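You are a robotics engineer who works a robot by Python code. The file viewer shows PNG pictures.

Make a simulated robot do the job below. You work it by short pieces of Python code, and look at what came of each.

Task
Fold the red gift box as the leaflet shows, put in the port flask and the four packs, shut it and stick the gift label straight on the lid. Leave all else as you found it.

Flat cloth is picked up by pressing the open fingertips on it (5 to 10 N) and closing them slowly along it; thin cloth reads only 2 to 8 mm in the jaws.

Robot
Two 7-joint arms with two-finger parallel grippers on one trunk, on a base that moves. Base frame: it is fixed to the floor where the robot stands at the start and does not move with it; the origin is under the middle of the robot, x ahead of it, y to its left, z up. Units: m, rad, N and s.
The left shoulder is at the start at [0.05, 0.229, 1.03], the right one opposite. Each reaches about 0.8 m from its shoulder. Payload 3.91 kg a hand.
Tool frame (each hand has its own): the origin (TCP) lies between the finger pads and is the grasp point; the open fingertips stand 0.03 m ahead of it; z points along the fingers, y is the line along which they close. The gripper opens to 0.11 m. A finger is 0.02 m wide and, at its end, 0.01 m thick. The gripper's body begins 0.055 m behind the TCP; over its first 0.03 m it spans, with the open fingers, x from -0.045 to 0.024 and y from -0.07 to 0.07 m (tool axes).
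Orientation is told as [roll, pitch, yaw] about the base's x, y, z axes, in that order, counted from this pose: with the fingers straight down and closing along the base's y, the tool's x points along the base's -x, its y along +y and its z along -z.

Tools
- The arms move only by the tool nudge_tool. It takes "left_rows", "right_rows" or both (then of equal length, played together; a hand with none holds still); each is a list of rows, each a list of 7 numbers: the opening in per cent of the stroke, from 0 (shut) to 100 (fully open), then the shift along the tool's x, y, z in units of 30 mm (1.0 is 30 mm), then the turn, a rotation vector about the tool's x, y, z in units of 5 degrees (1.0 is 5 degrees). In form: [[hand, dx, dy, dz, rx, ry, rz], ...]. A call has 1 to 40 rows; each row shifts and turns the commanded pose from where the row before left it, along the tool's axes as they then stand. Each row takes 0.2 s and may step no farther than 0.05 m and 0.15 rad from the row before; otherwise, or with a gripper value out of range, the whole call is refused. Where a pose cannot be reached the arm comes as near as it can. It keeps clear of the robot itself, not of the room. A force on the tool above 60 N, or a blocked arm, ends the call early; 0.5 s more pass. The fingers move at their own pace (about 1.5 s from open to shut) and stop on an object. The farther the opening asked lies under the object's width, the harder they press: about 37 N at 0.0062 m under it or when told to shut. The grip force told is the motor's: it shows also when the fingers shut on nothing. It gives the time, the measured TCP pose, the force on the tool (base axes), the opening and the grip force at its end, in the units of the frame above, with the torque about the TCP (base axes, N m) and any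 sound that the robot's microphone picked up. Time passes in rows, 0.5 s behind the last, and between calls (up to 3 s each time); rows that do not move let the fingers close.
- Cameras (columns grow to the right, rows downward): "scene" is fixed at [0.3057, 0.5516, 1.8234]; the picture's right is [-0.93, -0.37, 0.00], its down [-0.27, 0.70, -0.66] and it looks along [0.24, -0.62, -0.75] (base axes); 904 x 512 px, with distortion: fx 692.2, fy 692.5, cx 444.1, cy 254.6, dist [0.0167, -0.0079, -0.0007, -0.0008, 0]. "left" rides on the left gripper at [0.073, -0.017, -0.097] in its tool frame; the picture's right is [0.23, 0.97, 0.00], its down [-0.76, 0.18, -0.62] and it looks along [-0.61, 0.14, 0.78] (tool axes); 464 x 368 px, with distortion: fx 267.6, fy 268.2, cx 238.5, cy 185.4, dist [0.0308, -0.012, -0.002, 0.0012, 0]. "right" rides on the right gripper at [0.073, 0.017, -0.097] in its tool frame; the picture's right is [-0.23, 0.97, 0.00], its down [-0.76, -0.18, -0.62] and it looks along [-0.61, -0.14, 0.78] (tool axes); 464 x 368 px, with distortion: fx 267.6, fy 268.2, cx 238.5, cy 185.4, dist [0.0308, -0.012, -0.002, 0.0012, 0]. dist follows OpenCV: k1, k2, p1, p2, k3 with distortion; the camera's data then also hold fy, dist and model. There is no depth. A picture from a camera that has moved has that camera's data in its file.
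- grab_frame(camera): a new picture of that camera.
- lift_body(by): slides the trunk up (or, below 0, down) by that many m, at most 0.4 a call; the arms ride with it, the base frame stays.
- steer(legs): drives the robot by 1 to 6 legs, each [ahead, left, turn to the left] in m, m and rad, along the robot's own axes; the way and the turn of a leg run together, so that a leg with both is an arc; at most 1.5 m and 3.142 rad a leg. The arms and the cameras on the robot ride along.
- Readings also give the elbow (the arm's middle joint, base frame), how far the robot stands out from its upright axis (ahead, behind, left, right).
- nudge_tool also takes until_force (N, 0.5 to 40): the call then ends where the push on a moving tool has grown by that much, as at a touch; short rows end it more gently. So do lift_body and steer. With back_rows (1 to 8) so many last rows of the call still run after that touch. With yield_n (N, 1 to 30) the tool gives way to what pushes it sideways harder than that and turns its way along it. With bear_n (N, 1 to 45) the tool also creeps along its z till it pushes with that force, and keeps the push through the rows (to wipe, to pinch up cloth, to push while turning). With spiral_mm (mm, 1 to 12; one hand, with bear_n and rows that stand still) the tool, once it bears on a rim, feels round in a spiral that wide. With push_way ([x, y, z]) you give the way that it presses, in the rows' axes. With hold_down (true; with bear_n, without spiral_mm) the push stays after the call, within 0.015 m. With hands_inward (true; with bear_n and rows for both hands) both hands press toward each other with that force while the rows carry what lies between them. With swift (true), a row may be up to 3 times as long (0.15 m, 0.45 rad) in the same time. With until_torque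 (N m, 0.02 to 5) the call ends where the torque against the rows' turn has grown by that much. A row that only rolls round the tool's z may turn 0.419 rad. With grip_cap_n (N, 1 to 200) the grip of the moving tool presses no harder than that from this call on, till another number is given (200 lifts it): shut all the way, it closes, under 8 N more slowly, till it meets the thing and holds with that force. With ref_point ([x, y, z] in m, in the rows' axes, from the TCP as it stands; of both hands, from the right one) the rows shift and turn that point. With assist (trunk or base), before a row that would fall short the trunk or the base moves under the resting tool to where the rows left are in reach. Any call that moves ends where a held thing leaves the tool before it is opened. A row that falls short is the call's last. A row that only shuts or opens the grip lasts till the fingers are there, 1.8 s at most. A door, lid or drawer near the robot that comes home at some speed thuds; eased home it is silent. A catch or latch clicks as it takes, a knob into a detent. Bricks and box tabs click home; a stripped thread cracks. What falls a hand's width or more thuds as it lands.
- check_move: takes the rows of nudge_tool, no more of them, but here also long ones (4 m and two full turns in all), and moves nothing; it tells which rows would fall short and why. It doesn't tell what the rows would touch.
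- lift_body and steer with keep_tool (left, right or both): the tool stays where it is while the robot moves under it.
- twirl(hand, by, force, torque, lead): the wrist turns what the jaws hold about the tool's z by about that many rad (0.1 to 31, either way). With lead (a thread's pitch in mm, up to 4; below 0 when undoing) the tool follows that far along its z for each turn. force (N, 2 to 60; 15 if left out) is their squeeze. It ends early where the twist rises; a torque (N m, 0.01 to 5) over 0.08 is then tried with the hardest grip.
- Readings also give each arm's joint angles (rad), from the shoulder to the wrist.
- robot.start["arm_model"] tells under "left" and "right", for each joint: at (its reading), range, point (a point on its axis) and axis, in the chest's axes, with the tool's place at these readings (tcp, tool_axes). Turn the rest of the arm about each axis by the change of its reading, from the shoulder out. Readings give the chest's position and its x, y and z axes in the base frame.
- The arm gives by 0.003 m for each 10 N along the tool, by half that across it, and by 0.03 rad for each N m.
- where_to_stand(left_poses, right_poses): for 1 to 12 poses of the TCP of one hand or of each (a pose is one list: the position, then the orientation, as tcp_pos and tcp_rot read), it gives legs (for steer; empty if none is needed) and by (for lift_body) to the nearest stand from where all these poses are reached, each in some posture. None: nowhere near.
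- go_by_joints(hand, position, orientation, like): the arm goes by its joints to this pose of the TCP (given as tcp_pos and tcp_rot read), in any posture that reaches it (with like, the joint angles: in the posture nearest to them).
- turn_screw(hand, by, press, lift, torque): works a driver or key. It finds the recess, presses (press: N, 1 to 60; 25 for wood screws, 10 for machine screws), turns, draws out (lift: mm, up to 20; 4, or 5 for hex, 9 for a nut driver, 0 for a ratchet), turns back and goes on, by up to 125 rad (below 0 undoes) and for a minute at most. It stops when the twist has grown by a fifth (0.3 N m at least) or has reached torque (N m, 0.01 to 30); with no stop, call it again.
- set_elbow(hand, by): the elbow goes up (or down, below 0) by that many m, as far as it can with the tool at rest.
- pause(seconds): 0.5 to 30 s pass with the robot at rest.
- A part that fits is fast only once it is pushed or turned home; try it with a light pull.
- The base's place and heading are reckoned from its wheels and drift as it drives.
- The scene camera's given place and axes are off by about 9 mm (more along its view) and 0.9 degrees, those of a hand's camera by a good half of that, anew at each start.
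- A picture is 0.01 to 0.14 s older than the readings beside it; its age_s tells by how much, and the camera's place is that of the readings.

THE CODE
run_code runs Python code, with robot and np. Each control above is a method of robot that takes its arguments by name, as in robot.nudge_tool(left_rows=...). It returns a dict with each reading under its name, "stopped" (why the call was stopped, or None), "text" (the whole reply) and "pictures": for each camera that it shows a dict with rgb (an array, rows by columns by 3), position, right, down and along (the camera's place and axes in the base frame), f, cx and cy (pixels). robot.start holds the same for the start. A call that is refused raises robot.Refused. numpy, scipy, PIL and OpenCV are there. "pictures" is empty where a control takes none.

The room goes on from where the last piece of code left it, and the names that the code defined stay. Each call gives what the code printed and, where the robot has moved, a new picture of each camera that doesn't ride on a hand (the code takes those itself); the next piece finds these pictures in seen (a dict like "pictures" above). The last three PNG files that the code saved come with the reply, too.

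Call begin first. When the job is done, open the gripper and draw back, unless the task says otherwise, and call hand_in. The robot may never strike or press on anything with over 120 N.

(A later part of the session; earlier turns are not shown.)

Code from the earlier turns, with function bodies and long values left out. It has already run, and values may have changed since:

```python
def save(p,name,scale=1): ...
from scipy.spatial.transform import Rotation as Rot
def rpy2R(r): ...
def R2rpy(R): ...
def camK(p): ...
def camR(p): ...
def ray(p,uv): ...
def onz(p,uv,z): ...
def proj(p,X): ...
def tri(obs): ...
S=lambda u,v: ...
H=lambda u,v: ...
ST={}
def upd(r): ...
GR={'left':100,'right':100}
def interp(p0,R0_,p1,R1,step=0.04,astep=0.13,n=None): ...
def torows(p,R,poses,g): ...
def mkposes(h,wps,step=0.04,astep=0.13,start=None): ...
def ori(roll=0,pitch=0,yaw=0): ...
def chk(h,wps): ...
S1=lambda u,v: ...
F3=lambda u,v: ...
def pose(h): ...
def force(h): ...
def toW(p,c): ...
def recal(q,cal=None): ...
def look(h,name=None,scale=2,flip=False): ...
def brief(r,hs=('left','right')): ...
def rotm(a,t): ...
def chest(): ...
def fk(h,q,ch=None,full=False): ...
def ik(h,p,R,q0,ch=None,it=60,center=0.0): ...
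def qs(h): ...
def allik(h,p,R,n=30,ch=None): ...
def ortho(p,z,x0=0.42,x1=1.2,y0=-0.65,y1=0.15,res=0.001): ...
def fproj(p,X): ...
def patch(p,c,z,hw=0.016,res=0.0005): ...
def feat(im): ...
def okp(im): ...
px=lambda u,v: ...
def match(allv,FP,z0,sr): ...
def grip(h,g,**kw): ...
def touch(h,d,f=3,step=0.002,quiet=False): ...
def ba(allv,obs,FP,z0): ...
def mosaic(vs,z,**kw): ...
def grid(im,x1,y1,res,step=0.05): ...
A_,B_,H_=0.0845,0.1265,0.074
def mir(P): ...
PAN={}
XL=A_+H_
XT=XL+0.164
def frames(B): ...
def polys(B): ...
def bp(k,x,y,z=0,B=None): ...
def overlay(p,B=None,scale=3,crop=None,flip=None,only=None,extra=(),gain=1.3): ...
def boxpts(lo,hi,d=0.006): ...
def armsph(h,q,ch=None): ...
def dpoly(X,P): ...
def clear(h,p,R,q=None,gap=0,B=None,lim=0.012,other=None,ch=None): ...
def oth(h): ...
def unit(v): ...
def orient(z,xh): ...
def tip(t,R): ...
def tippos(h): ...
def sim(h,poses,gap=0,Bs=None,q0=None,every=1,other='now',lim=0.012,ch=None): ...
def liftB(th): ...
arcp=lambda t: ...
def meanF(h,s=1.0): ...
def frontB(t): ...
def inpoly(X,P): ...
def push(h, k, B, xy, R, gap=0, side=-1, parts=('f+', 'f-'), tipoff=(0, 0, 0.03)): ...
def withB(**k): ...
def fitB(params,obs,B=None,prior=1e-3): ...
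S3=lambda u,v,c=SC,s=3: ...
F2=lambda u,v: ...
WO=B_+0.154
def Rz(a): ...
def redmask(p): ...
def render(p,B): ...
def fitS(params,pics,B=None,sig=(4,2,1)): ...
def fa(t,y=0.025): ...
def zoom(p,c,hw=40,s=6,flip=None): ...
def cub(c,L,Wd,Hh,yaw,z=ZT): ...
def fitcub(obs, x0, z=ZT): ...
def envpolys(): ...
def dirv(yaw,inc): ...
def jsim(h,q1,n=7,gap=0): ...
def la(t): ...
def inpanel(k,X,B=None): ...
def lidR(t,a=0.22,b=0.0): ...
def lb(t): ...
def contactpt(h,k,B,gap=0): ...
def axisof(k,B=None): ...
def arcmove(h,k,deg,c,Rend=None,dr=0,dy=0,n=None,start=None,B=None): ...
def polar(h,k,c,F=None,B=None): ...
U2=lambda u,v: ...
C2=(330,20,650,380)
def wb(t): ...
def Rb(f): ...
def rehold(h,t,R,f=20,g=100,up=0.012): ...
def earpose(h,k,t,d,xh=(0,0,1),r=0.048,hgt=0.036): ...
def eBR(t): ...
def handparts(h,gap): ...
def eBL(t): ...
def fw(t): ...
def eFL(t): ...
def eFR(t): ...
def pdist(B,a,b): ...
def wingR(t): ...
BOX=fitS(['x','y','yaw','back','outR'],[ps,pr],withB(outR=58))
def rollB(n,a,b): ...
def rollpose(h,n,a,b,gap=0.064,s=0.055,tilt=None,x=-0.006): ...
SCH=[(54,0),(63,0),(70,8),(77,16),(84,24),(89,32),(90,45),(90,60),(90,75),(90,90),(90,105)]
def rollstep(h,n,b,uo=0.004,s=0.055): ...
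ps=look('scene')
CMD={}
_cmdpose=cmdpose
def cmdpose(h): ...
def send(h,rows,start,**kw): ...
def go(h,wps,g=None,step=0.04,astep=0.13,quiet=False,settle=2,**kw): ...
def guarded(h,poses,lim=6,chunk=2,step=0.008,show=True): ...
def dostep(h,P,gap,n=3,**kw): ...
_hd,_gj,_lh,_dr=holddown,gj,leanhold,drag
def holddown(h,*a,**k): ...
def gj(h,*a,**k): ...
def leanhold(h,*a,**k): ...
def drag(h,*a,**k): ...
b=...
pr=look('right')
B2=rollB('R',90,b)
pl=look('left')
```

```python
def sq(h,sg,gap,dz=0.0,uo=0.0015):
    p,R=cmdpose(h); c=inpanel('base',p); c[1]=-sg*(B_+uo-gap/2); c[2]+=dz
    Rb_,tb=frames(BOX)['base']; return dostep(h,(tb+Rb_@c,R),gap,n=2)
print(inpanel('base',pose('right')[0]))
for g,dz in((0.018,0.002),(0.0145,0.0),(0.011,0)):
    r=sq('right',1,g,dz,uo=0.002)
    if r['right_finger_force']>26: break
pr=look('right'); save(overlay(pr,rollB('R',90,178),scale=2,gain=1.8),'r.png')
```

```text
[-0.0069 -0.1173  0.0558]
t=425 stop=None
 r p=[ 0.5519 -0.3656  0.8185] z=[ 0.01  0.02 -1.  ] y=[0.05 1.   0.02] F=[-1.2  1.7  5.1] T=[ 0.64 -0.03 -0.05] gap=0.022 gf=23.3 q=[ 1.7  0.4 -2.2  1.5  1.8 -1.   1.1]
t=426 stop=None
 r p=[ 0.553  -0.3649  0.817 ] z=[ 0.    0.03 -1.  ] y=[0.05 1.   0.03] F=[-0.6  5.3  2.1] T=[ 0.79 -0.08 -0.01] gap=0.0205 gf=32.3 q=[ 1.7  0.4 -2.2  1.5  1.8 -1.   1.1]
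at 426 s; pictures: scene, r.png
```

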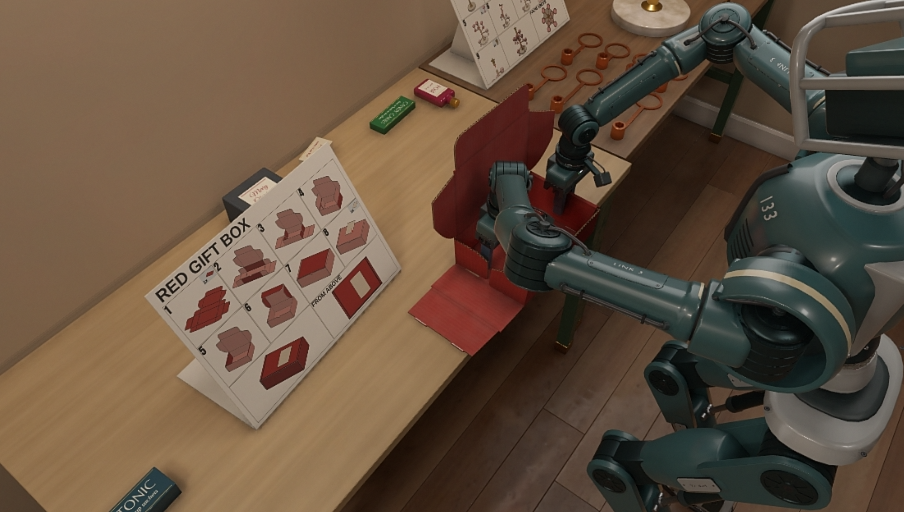

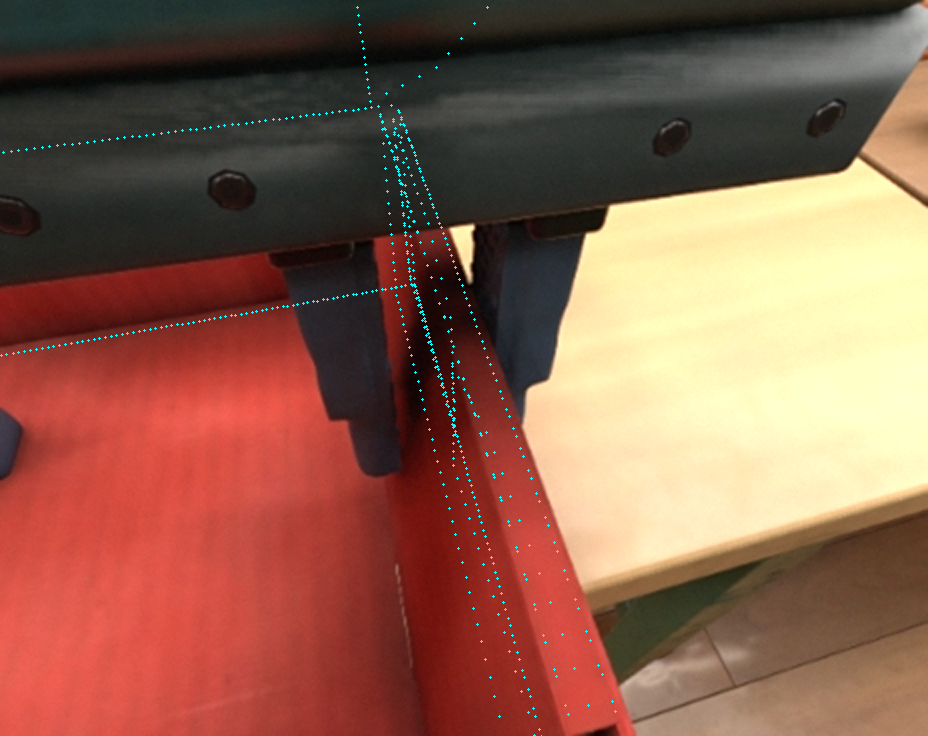

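```python
prj=pr
for uv in((398,565),(412,668),(428,730),(385,490)): print('floor',uv,inpanel('base',onz(prj,F2(*uv),0.7625)))
for uv in((564,733),(615,725),(507,510),(560,510)): print('top',uv,inpanel('base',onz(prj,F2(*uv),0.8365)))
save(np.clip(prj['rgb'][::-1,::-1][200:368,150:340]*2.0,0,255).astype(np.uint8),'a.png',6)
r=sq('right',1,0.024,0,uo=0.002)
pr=look('right'); save(np.clip(pr['rgb'][::-1,::-1][200:368,150:340]*2.0,0,255).astype(np.uint8),'b.png',6)
```

```text
floor (398, 565) [-0.0296 -0.1001  0.0015]
floor (412, 668) [-0.0555 -0.0993  0.0015]
floor (428, 730) [-0.069  -0.1006  0.0015]
floor (385, 490) [-0.0061 -0.1     0.0015]
top (564, 733) [-0.0796 -0.1192  0.0755]
top (615, 725) [-0.0803 -0.1256  0.0755]
top (507, 510) [-0.0505 -0.1208  0.0755]
top (560, 510) [-0.0524 -0.1289  0.0755]
t=427 stop=None
 r p=[ 0.5535 -0.3637  0.8151] z=[ 0.  0. -1.] y=[0.05 1.   0.  ] F=[ 0.5 -0.3 -0.8] T=[-0.    0.01  0.01] gap=0.0244 gf=0.5 q=[ 1.7  0.4 -2.2  1.5  1.8 -1.   1.1]
at 427 s; pictures: scene, a.png, b.png
```

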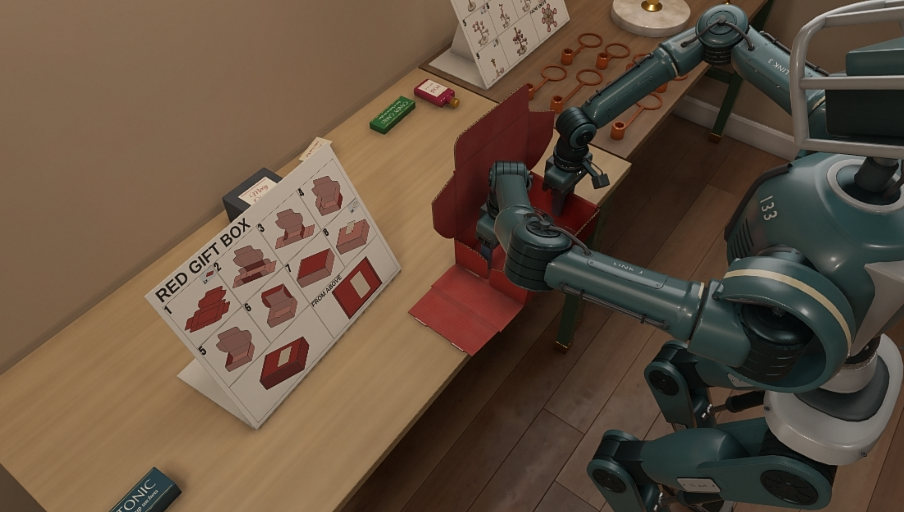

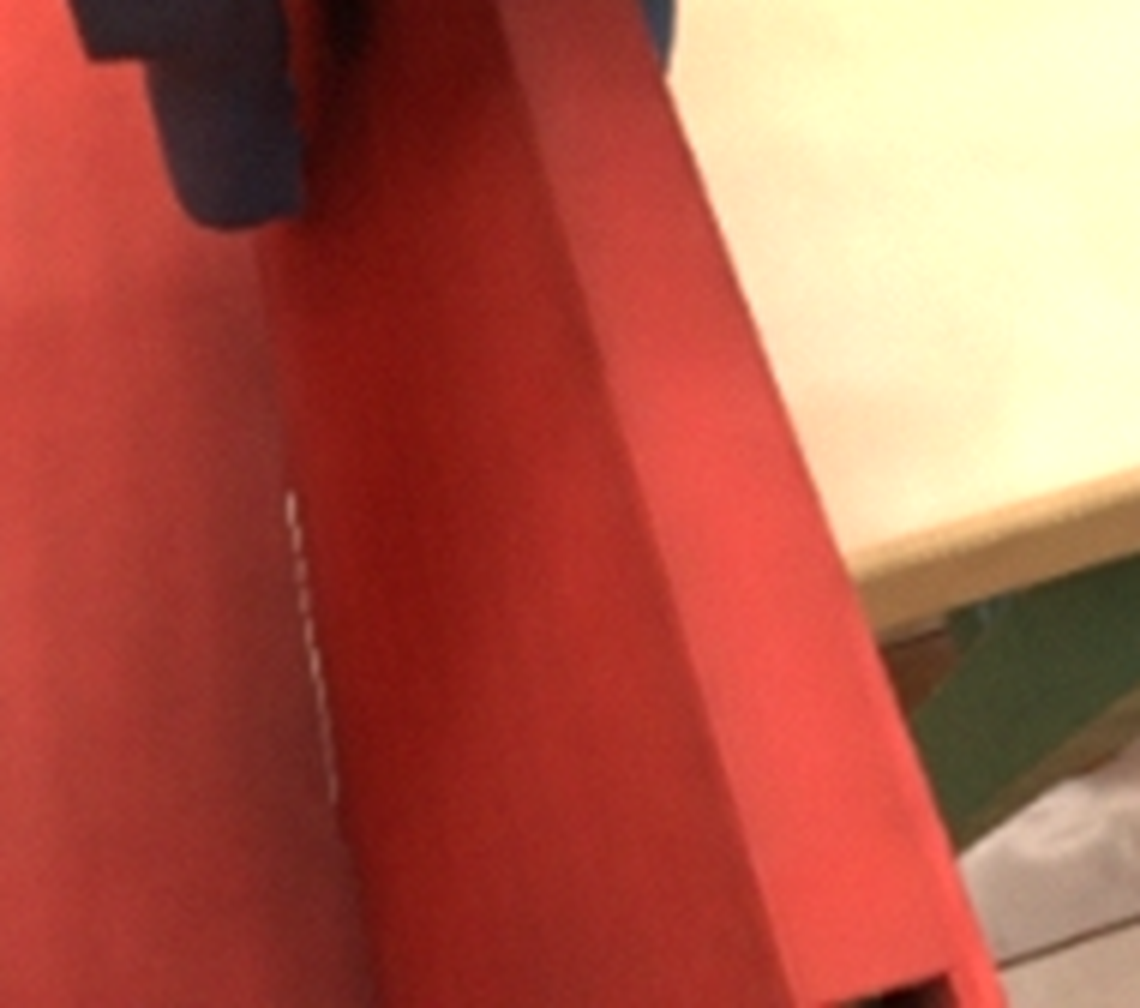

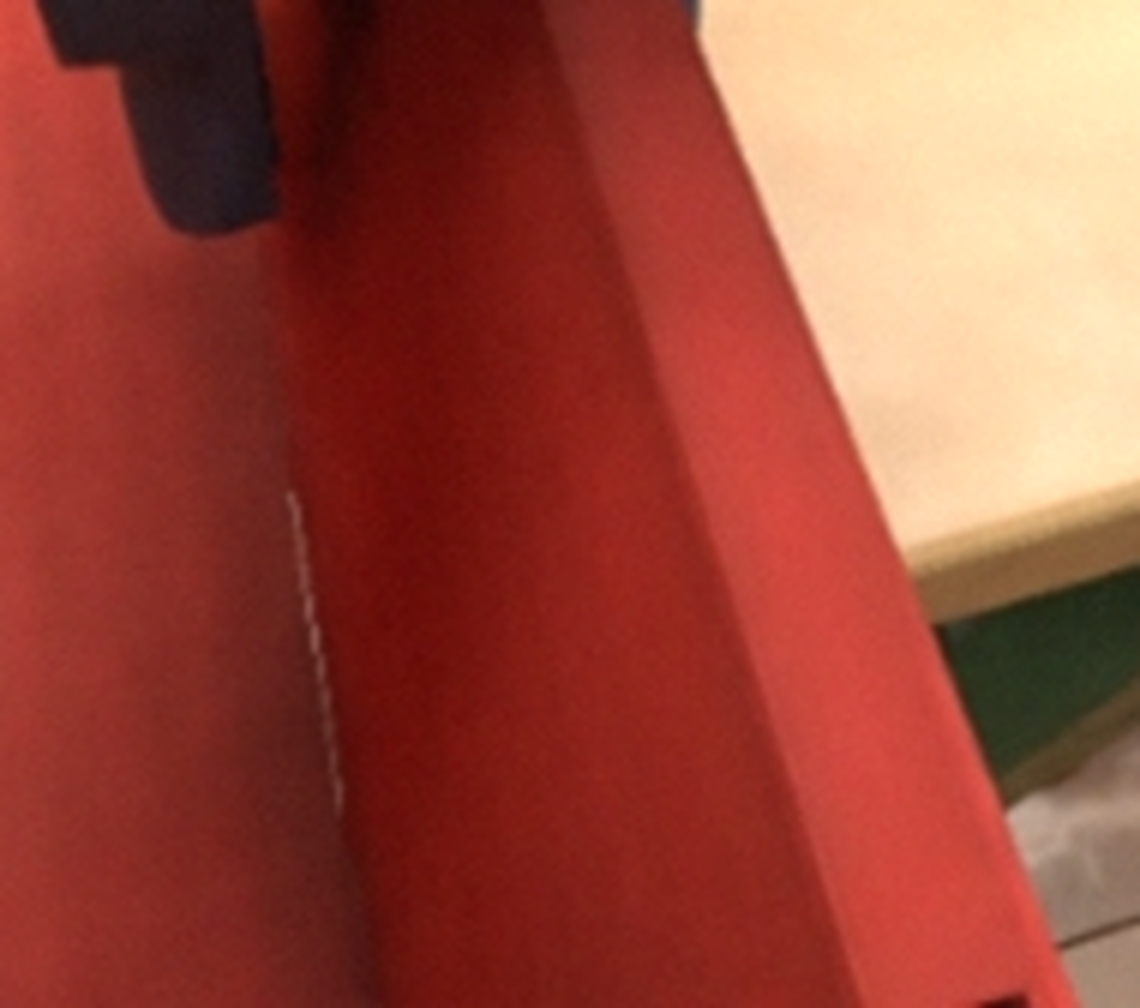

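```python
def lowpose(sg,gap,tilt=4,uo=0.0015,wz=0.004,x=-0.004):
    R=Rz(BOX['yaw'])@ori(sg*tilt,0,0)
    to=bp('base',x,-sg*(B_+uo),wz)      # outer pad's tip edge
    return (to-R@np.array([0,-sg*gap/2,0.03]),R)
p,R=cmdpose('right'); P=lowpose(1,0.034,uo=0.003,wz=0.024); dostep('right',P,0.034)
P=lowpose(1,0.034,uo=0.003); print(clear('right',*P,None,0.034,rollB('R',90,163))); dostep('right',P,0.034,n=4)
for g in (0.028,0.0245,0.021,0.0175,0.014,0.0105):
    r=dostep('right',lowpose(1,g,wz=0.0045),g,n=2)
    if r['right_finger_force']>30 or np.linalg.norm(force('right'))>15: break
pr=look('right'); save(overlay(pr,rollB('R',90,178),scale=2,gain=1.8),'r.png')
```

```text
t=428 stop=None
 r p=[ 0.555  -0.3616  0.8176] z=[ 0.01  0.07 -1.  ] y=[0.05 1.   0.07] F=[-0.3  1.1  0.6] T=[ 0.04  0.01 -0.03] gap=0.0336 gf=0.0 q=[ 1.7  0.4 -2.2  1.5  1.8 -1.   1. ]
{'f+:base': 6, 'f+:inR': 4, 'f+:table': 7, 'f-:base': 5, 'f-:eFR': 7, 'f-:eBR': 5, 'f-:outR': 3, 'f-:spR': 8, 'f-:table': 4}
t=430 stop=None
 r p=[ 0.5553 -0.3623  0.796 ] z=[ 0.01  0.07 -1.  ] y=[0.05 1.   0.07] F=[-0.4  0.7  0.8] T=[0.06 0.01 0.06] gap=0.0336 gf=0.3 q=[ 1.7  0.4 -2.2  1.5  1.8 -1.   1. ]
t=431 stop=None
 r p=[ 0.5555 -0.3626  0.797 ] z=[ 0.01  0.07 -1.  ] y=[0.05 1.   0.07] F=[-1.3  0.5  0.7] T=[0.03 0.06 0.04] gap=0.0294 gf=5.7 q=[ 1.7  0.4 -2.2  1.5  1.8 -1.   1. ]
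t=432 stop=None
 r p=[ 0.5568 -0.364   0.7958] z=[ 0.    0.07 -1.  ] y=[0.05 1.   0.07] F=[-2.2  0.1 -0.3] T=[ 0.09  0.01 -0.01] gap=0.0259 gf=8.2 q=[ 1.7  0.4 -2.2  1.5  1.8 -1.   1. ]
t=433 stop=None
 r p=[ 0.5544 -0.3662  0.7966] z=[ 0.    0.07 -1.  ] y=[0.05 1.   0.07] F=[ 1.8 -0.8  1.6] T=[-0.02  0.01 -0.01] gap=0.0223 gf=7.1 q=[ 1.7  0.4 -2.2  1.5  1.8 -1.   1. ]
t=434 stop=None
 r p=[ 0.5555 -0.3671  0.7954] z=[ 0.    0.07 -1.  ] y=[0.05 1.   0.07] F=[1.7 1.7 1.7] T=[ 0.04  0.01 -0.02] gap=0.0195 gf=13.6 q=[ 1.7  0.4 -2.2  1.5  1.8 -1.   1. ]
t=436 stop=None
 r p=[ 0.5546 -0.369   0.7961] z=[ 0.    0.07 -1.  ] y=[0.05 1.   0.07] F=[-1.4  0.2  4.3] T=[ 0.04 -0.02 -0.1 ] gap=0.016 gf=11.3 q=[ 1.7  0.4 -2.2  1.5  1.8 -1.   1. ]
t=437 stop=None
 r p=[ 0.5549 -0.3694  0.7963] z=[ 0.    0.06 -1.  ] y=[0.05 1.   0.06] F=[2.4 2.4 1.9] T=[-0.23  0.13 -0.06] gap=0.0129 gf=16.4 q=[ 1.7  0.4 -2.2  1.5  1.8 -1.   1. ]
at 437 s; pictures: scene, r.png
```

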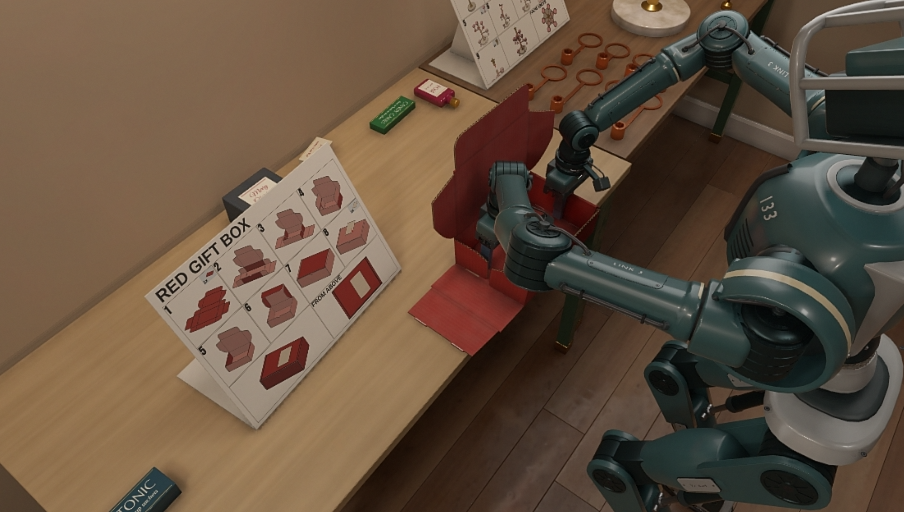

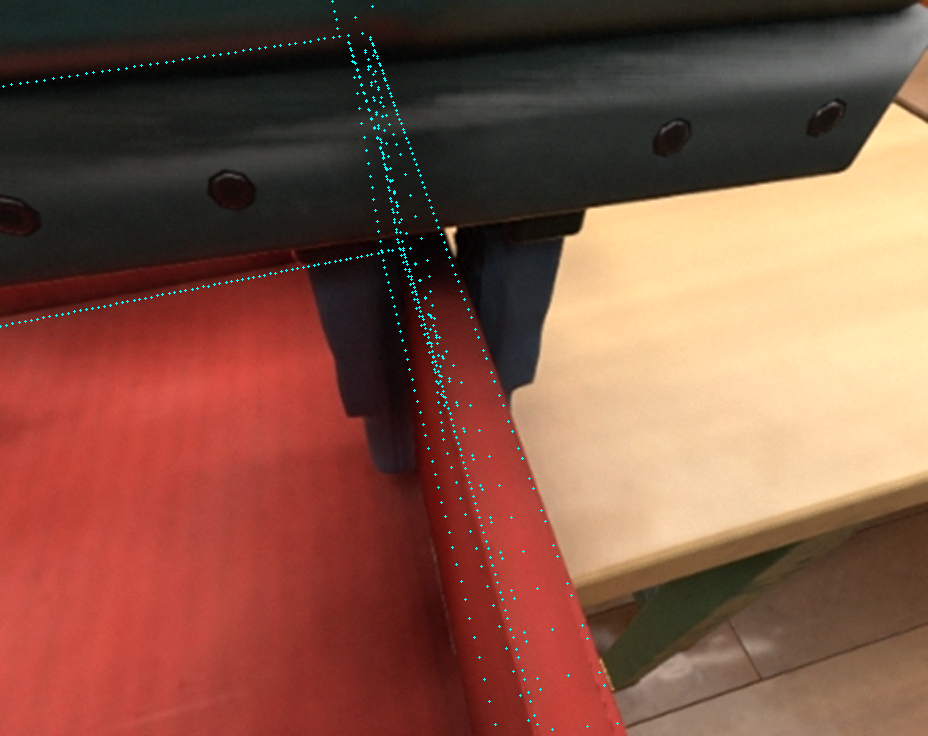

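```python
for g,tl in ((0.0105,1.0),(0.007,0.5),(0.0035,0.3)):
    r=dostep('right',lowpose(1,max(g,0.008),tilt=tl,wz=0.0045),g,n=2)
    if r['right_finger_force']>32 or np.linalg.norm(force('right'))>15 or 'click' in r['text']: break
pr=look('right'); save(overlay(pr,rollB('R',90,180),scale=2,gain=1.8),'r.png')
```

```text
t=438 stop=None
 r p=[ 0.5546 -0.3699  0.7957] z=[ 0.    0.02 -1.  ] y=[0.05 1.   0.02] F=[0.2 2.  1.8] T=[ 0.15 -0.05 -0.02] gap=0.0123 gf=14.8 q=[ 1.7  0.4 -2.2  1.5  1.8 -1.   1. ]
t=438 stop=None
 r p=[ 0.5546 -0.3695  0.7963] z=[ 0.  0. -1.] y=[0.05 1.   0.  ] F=[0.8 2.7 2.4] T=[-0.33 -0.13 -0.04] gap=0.0091 gf=18.1 q=[ 1.7  0.4 -2.2  1.5  1.8 -1.   1.1]
t=439 stop=None
 r p=[ 0.5546 -0.3695  0.7963] z=[-0.  0. -1.] y=[0.05 1.   0.  ] F=[0.9 2.9 1.1] T=[-0.24  0.15 -0.17] gap=0.0088 gf=32.7 q=[ 1.7  0.4 -2.2  1.5  1.8 -1.   1.1]
at 439 s; pictures: scene, r.png
```

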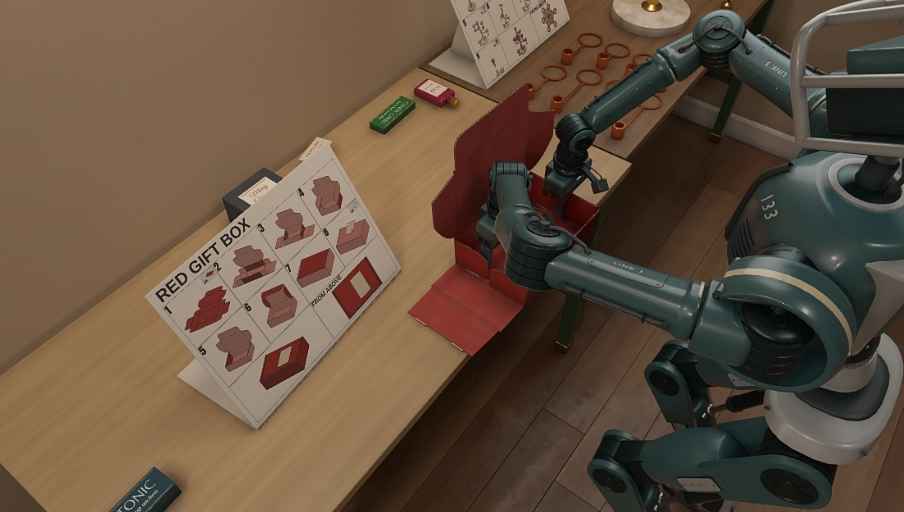

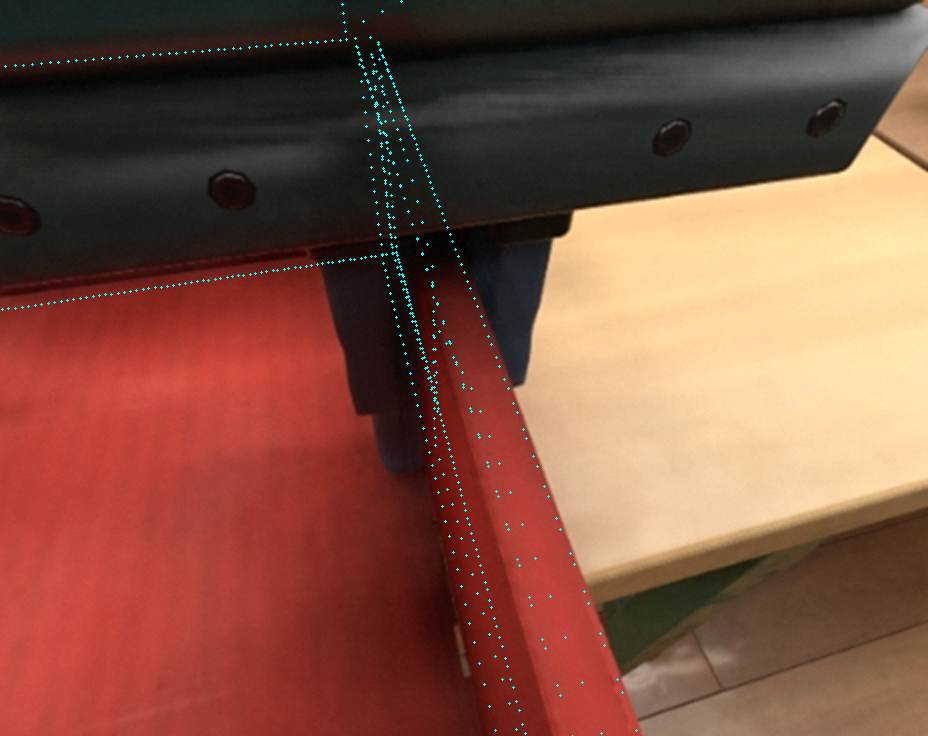

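```python
print(r['text']); print([k for k in r if k not in ST or 'sound' in k])
save(np.clip(pr['rgb'][::-1,::-1][230:368,170:330]*2.2,0,255).astype(np.uint8),'a.png',6)
r=dostep('right',lowpose(1,0.03,tilt=0,uo=0.006,wz=0.006),0.03,n=3); print(r['text'][-300:])
pr=look('right'); save(overlay(pr,rollB('R',90,180),scale=2,gain=1.8),'r.png')
```

```text
time_s: 439.3
left_tcp_pos: [0.5293, -0.3418, 0.7937]
left_tcp_rot: [-0.001, -0.044, -0.309]
left_force: [-0.7, 1.1, 22.9]
left_mean force: [-0.29, 1.88, 22.77]
left_still pressing with: 22
left_torque: [0.26, 0.22, -0.07]
left_finger_gap: 0.0687
left_finger_force: 0.1
left_joint angles: [1.531, 0.195, -1.969, 1.162, -1.475, 1.159, -2.231]
left_elbow: [0.405, -0.0875, 1.0899]
right_tcp_pos: [0.4401, -0.5005, 0.7963]
right_tcp_rot: [0.003, 0.001, -0.309]
right_force: [1.6, 2.6, 1.1]
right_mean force: [0.96, 3.54, 0.8]
right_torque: [-0.19, 0.21, -0.17]
right_finger_gap: 0.0088
right_finger_force: 32.7
right_joint angles: [1.7, 0.38, -2.192, 1.477, 1.777, -1.019, 1.051]
right_elbow: [0.2387, -0.6618, 1.1376]
right joints allow a turn about the tool's z of: [2.094, -4.014]
trunk travel left (down, up): [-0.332, 0.171]
robot x, y, heading: [-0.0097, -0.2584, -0.257]
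stands out: [0.585, 0.295, 0.344, 0.402]
chest position: [-0.0121, -0.2567, 1.1121]
chest axes: [[0.9671, -0.2544, 0.0022], [0.2544, 0.9671, -0.0002], [-0.002, 0.0008, 1.0]]
['text', 'pictures']
t=440 stop=None
 r p=[ 0.5541 -0.3663  0.7956] z=[ 0.  0. -1.] y=[0.05 1.   0.  ] F=[-0.4  0.5  0.4] T=[-0.02  0.03 -0.01] gap=0.0297 gf=0.1 q=[ 1.7  0.4 -2.2  1.5  1.8 -1.   1.1]
 the tool's z of: [2.094, -4.014]
trunk travel left (down, up): [-0.332, 0.171]
robot x, y, heading: [-0.0096, -0.2584, -0.257]
stands out: [0.585, 0.295, 0.344, 0.399]
chest position: [-0.0121, -0.257, 1.1121]
chest axes: [[0.9671, -0.2544, 0.0021], [0.2544, 0.9671, 0.0001], [-0.0021, 0.0004, 1.0]]
at 440 s; pictures: scene, a.png, r.png
```

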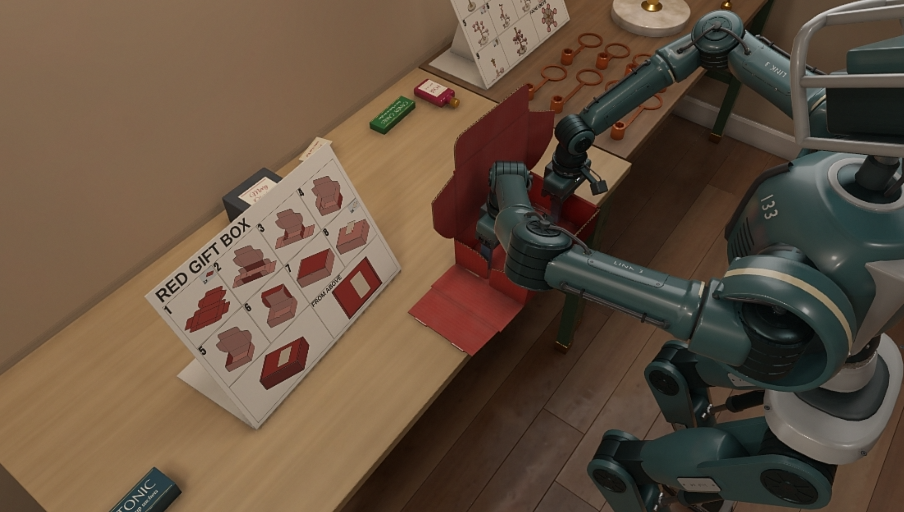

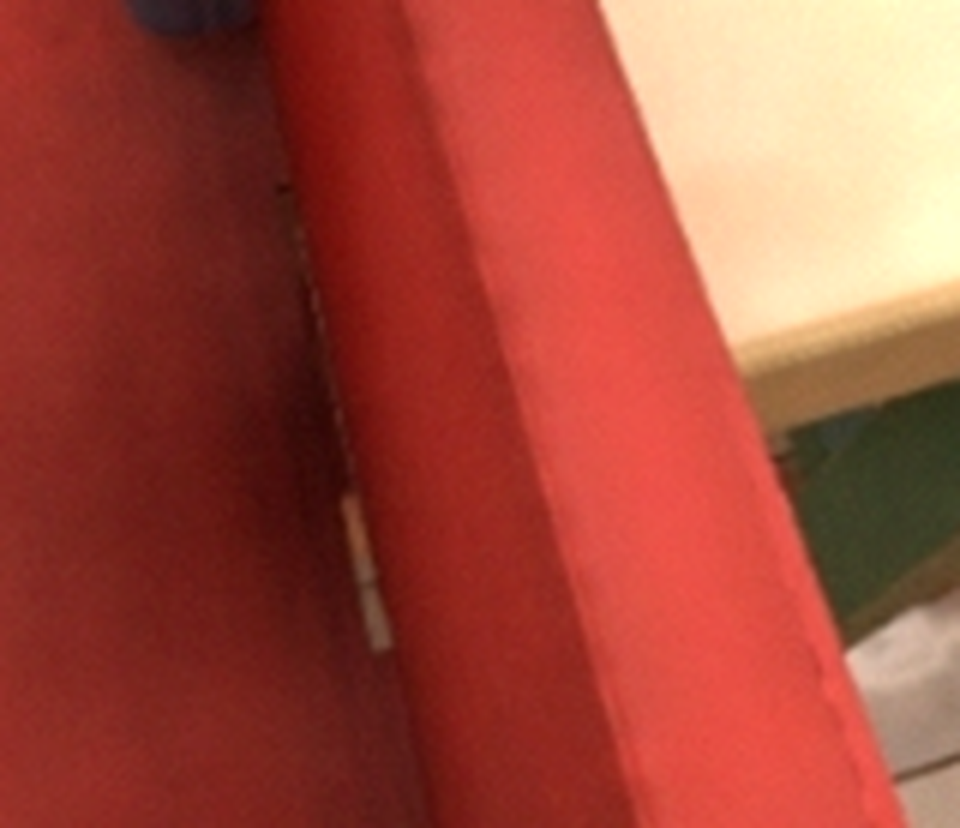

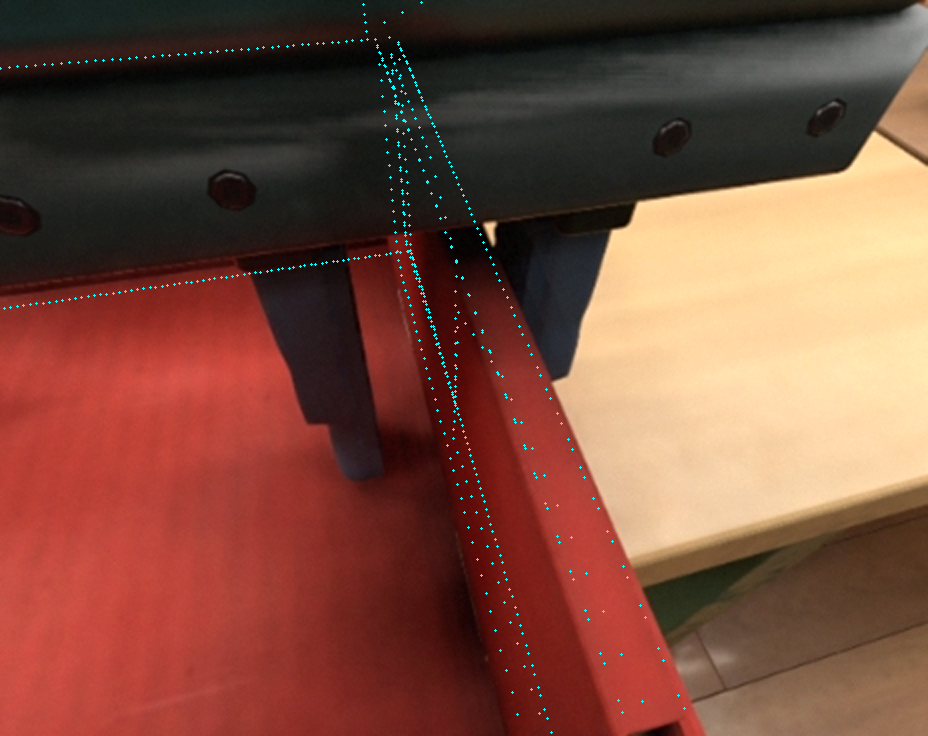

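```python
print({k:ST[k] for k in ST if k not in robot.start})
p,R=cmdpose('right'); go('right',[(p+[0,0,0.085],None)],step=0.02,quiet=True)
go('right',[tip((0.53,-0.33,0.865),Rz(BOX['yaw'])@ori(-12,-5,0))],g=70,step=0.02)
pr=look('right'); save(overlay(pr,rollB('R',90,180),scale=3,gain=1.8,only=['base']),'r.png')
```

```text
{"left joints allow a turn about the tool's z of": [0.698, -5.236], 'right hand out of reach, approached as far as the arm can': 'row 1 (row 1: joint 3, 5 at its end (1 is at the shoulder); short by 0.02 m and 0.0 rad)', "right joints allow a turn about the tool's z of": [2.094, -4.014], 'left_mean force': [-0.33, 1.65, 22.84], 'right_mean force': [-0.39, 0.29, -0.21], 'stopped in row 14 (right hand)': "the force on the tool changed by as much as was asked; the commanded pose now lies on the row's line, as far along as the tool got", 'stopped in row 11 (right hand)': "the force on the tool changed by as much as was asked; the commanded pose now lies on the row's line, as far along as the tool got", 'stopped in row 11 (left hand)': "the force on the tool changed by as much as was asked; the commanded pose now lies on the row's line, as far along as the tool got", 'right_still pressing with': 24, 'left_still pressing with': 22, 'stopped in row 5 (right hand)': 'the held thing left the tool; the commanded pose is now the measured one'}
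t=443 stop=None
 r p=[ 0.5273 -0.3238  0.8944] z=[ 0.08 -0.21 -0.97] y=[ 0.06  0.98 -0.21] F=[-0.4  0.4  0.1] T=[ 0.02 -0.01  0.01] gap=0.0766 gf=0.2 q=[ 1.9  0.2 -2.2  1.6  1.8 -1.2  1.3]
at 443 s; pictures: scene, r.png
```

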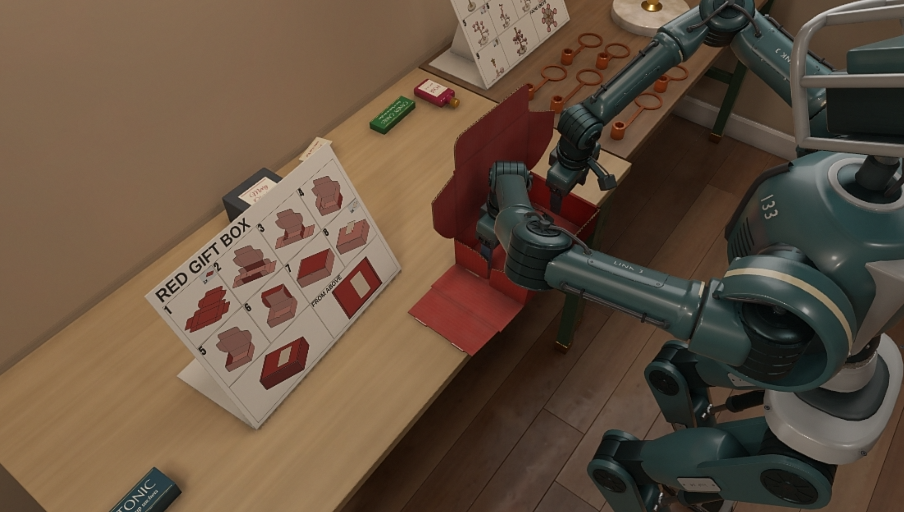

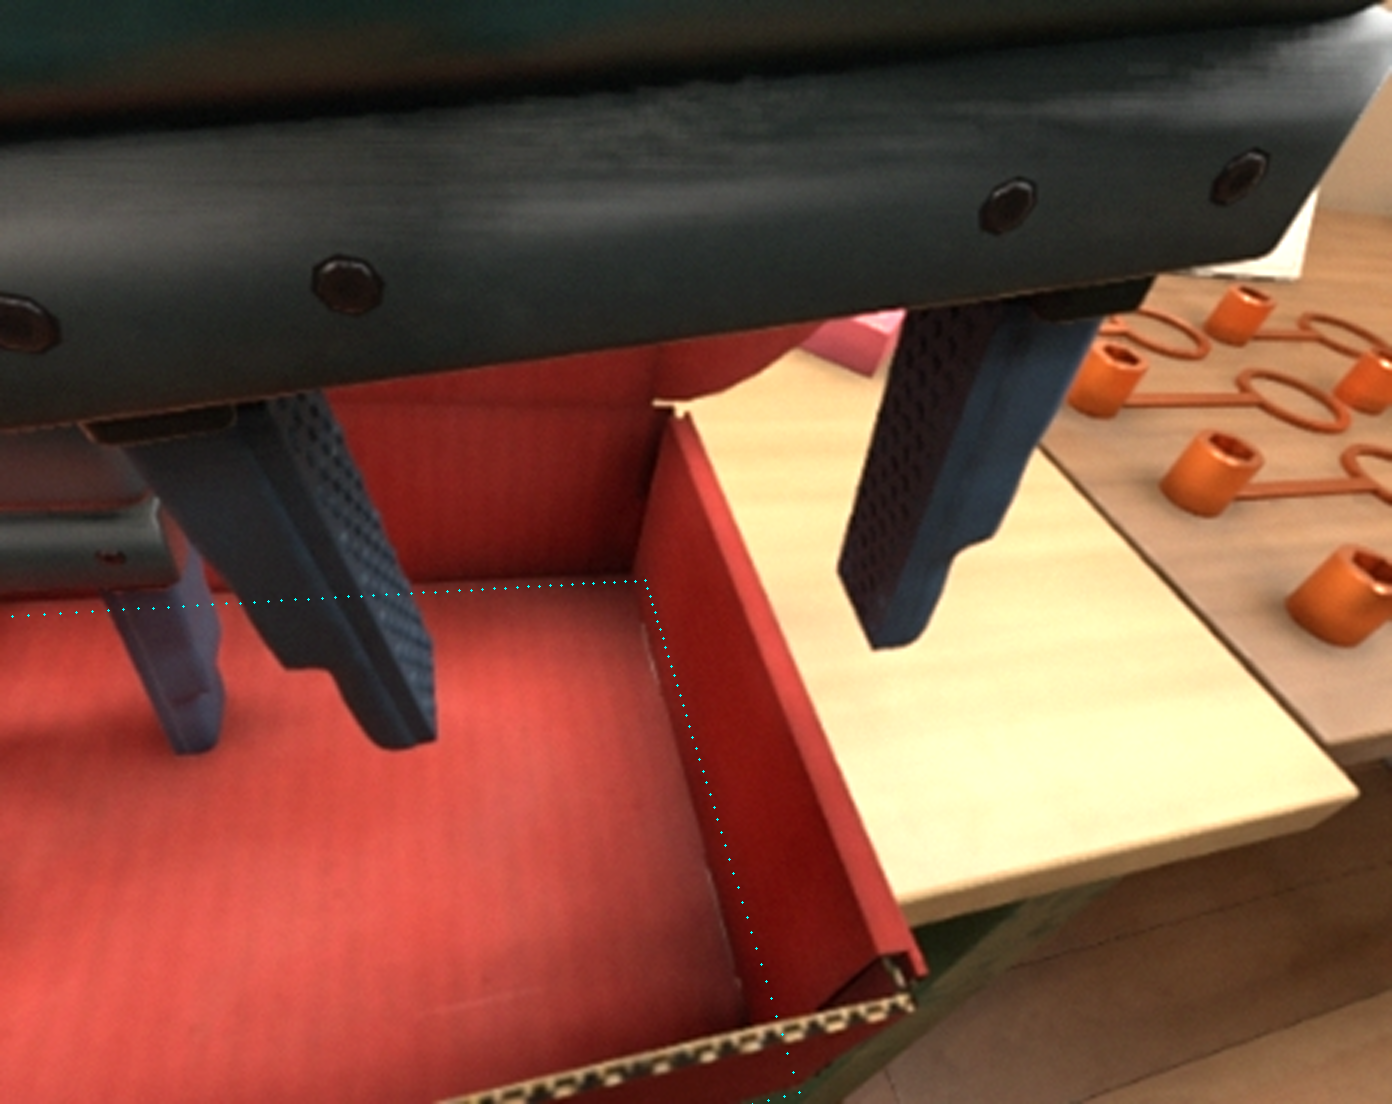

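```python
import inspect
print(BOX); print(PAN); print(WO,XL,XT)
BOX.update(outR=90,spR=90,inR=90)
ps=look('scene'); overlay(ps,BOX,scale=3,crop=C2)
```

```text
{'x': 0.564349306088479, 'y': -0.24686810608090234, 'z': 0.761, 'yaw': -2.614367586286348, 'pitch': 0, 'roll': 0, 'front': 88.5, 'back': 87, 'lid': 0.5, 'tuck': 0.0, 'eFL': 92, 'eBL': 92, 'outL': 0.0, 'spL': 0.0, 'inL': 0.0, 'dL': 0.0, 'eFR': 92, 'eBR': 90, 'outR': 62.5069456028804, 'spR': 0.0, 'inR': 0.0, 'dR': 18.949549142671522}
{'base': (None, None, None, [(-0.0845, -0.1265), (0.0845, -0.1265), (0.0845, 0.1265), (-0.0845, 0.1265)]), 'front': ('base', (-0.0845, 0), (0, 1), [(-0.0845, -0.125), (-0.0845, 0.125), (-0.1575, 0.125), (-0.1575, -0.125)]), 'back': ('base', (0.0845, 0), (0, -1), [(0.0845, -0.125), (0.1585, -0.125), (0.1585, 0.125), (0.0845, 0.125)]), 'lid': ('back', (0.1585, 0), (0, -1), [(0.1585, -0.1185), (0.3225, -0.1185), (0.3225, 0.1185), (0.1585, 0.1185)]), 'tuck': ('lid', (0.3225, 0), (0, -1), [(0.3225, -0.113), (0.3725, -0.113), (0.3855, -0.107), (0.3895, -0.095), (0.3895, 0.095), (0.3855, 0.107), (0.3725, 0.113), (0.3225, 0.113)]), 'eFL': ('front', (0, 0.125), (1, 0), [(-0.08750000000000001, 0.125), (-0.08750000000000001, 0.205), (-0.1395, 0.205), (-0.15050000000000002, 0.18), (-0.15350000000000003, 0.125)]), 'eBL': ('back', (0, 0.125), (1, 0), [(0.08750000000000001, 0.125), (0.08750000000000001, 0.205), (0.1395, 0.205), (0.15050000000000002, 0.18), (0.15350000000000003, 0.125)]), 'outL': ('base', (0, 0.1265), (1, 0), [(-0.083, 0.1265), (0.083, 0.1265), (0.083, 0.201), (-0.083, 0.201)]), 'spL': ('outL', (0, 0.201), (1, 0), [(-0.082, 0.201), (0.082, 0.201), (0.082, 0.20700000000000002), (-0.082, 0.20700000000000002)]), 'inL': ('spL', (0, 0.20700000000000002), (1, 0), [(-0.081, 0.20700000000000002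), (0.081, 0.20700000000000002), (0.0785, 0.28049999999999997), (-0.0785, 0.28049999999999997)]), 'dL': ('lid', (0, 0.1185), (1, 0), [(0.1605, 0.1185), (0.1705, 0.14), (0.1935, 0.162), (0.2285, 0.182), (0.2925, 0.182), (0.3155, 0.1185)]), 'eFR': ('front', (0, -0.125), (-1, 0), [(-0.08750000000000001, -0.125), (-0.08750000000000001, -0.205), (-0.1395, -0.205), (-0.15050000000000002, -0.18), (-0.15350000000000003, -0.125)]), 'eBR': ('back', (0, -0.125), (-1, 0), [(0.08750000000000001, -0.125), (0.08750000000000001, -0.205), (0.1395, -0.205), (0.15050000000000002, -0.18), (0.15350000000000003, -0.125)]), 'outR': ('base', (0, -0.1265), (-1, 0), [(-0.083, -0.1265), (0.083, -0.1265), (0.083, -0.201), (-0.083, -0.201)]), 'spR': ('outR', (0, -0.201), (-1, 0), [(-0.082, -0.201), (0.082, -0.201), (0.082, -0.20700000000000002), (-0.082, -0.20700000000000002)]), 'inR': ('spR', (0, -0.20700000000000002), (-1, 0), [(-0.081, -0.20700000000000002), (0.081, -0.20700000000000002), (0.0785, -0.28049999999999997), (-0.0785, -0.28049999999999997)]), 'dR': ('lid', (0, -0.1185), (-1, 0), [(0.1605, -0.1185), (0.1705, -0.14), (0.1935, -0.162), (0.2285, -0.182), (0.2925, -0.182), (0.3155, -0.1185)])}
0.28049999999999997 0.1585 0.3225
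at 443 s; pictures: none, as the robot has not moved
```

```python
ps=look('scene'); save(overlay(ps,BOX,scale=3,crop=C2),'a.png')
save(ps,'b.png',2)
pr=look('right'); pl=look('left')
save(np.concatenate([overlay(pl,BOX,scale=2),overlay(pr,BOX,scale=2)],1),'c.png')
```

```text
at 443 s; pictures: a.png, b.png, c.png
```

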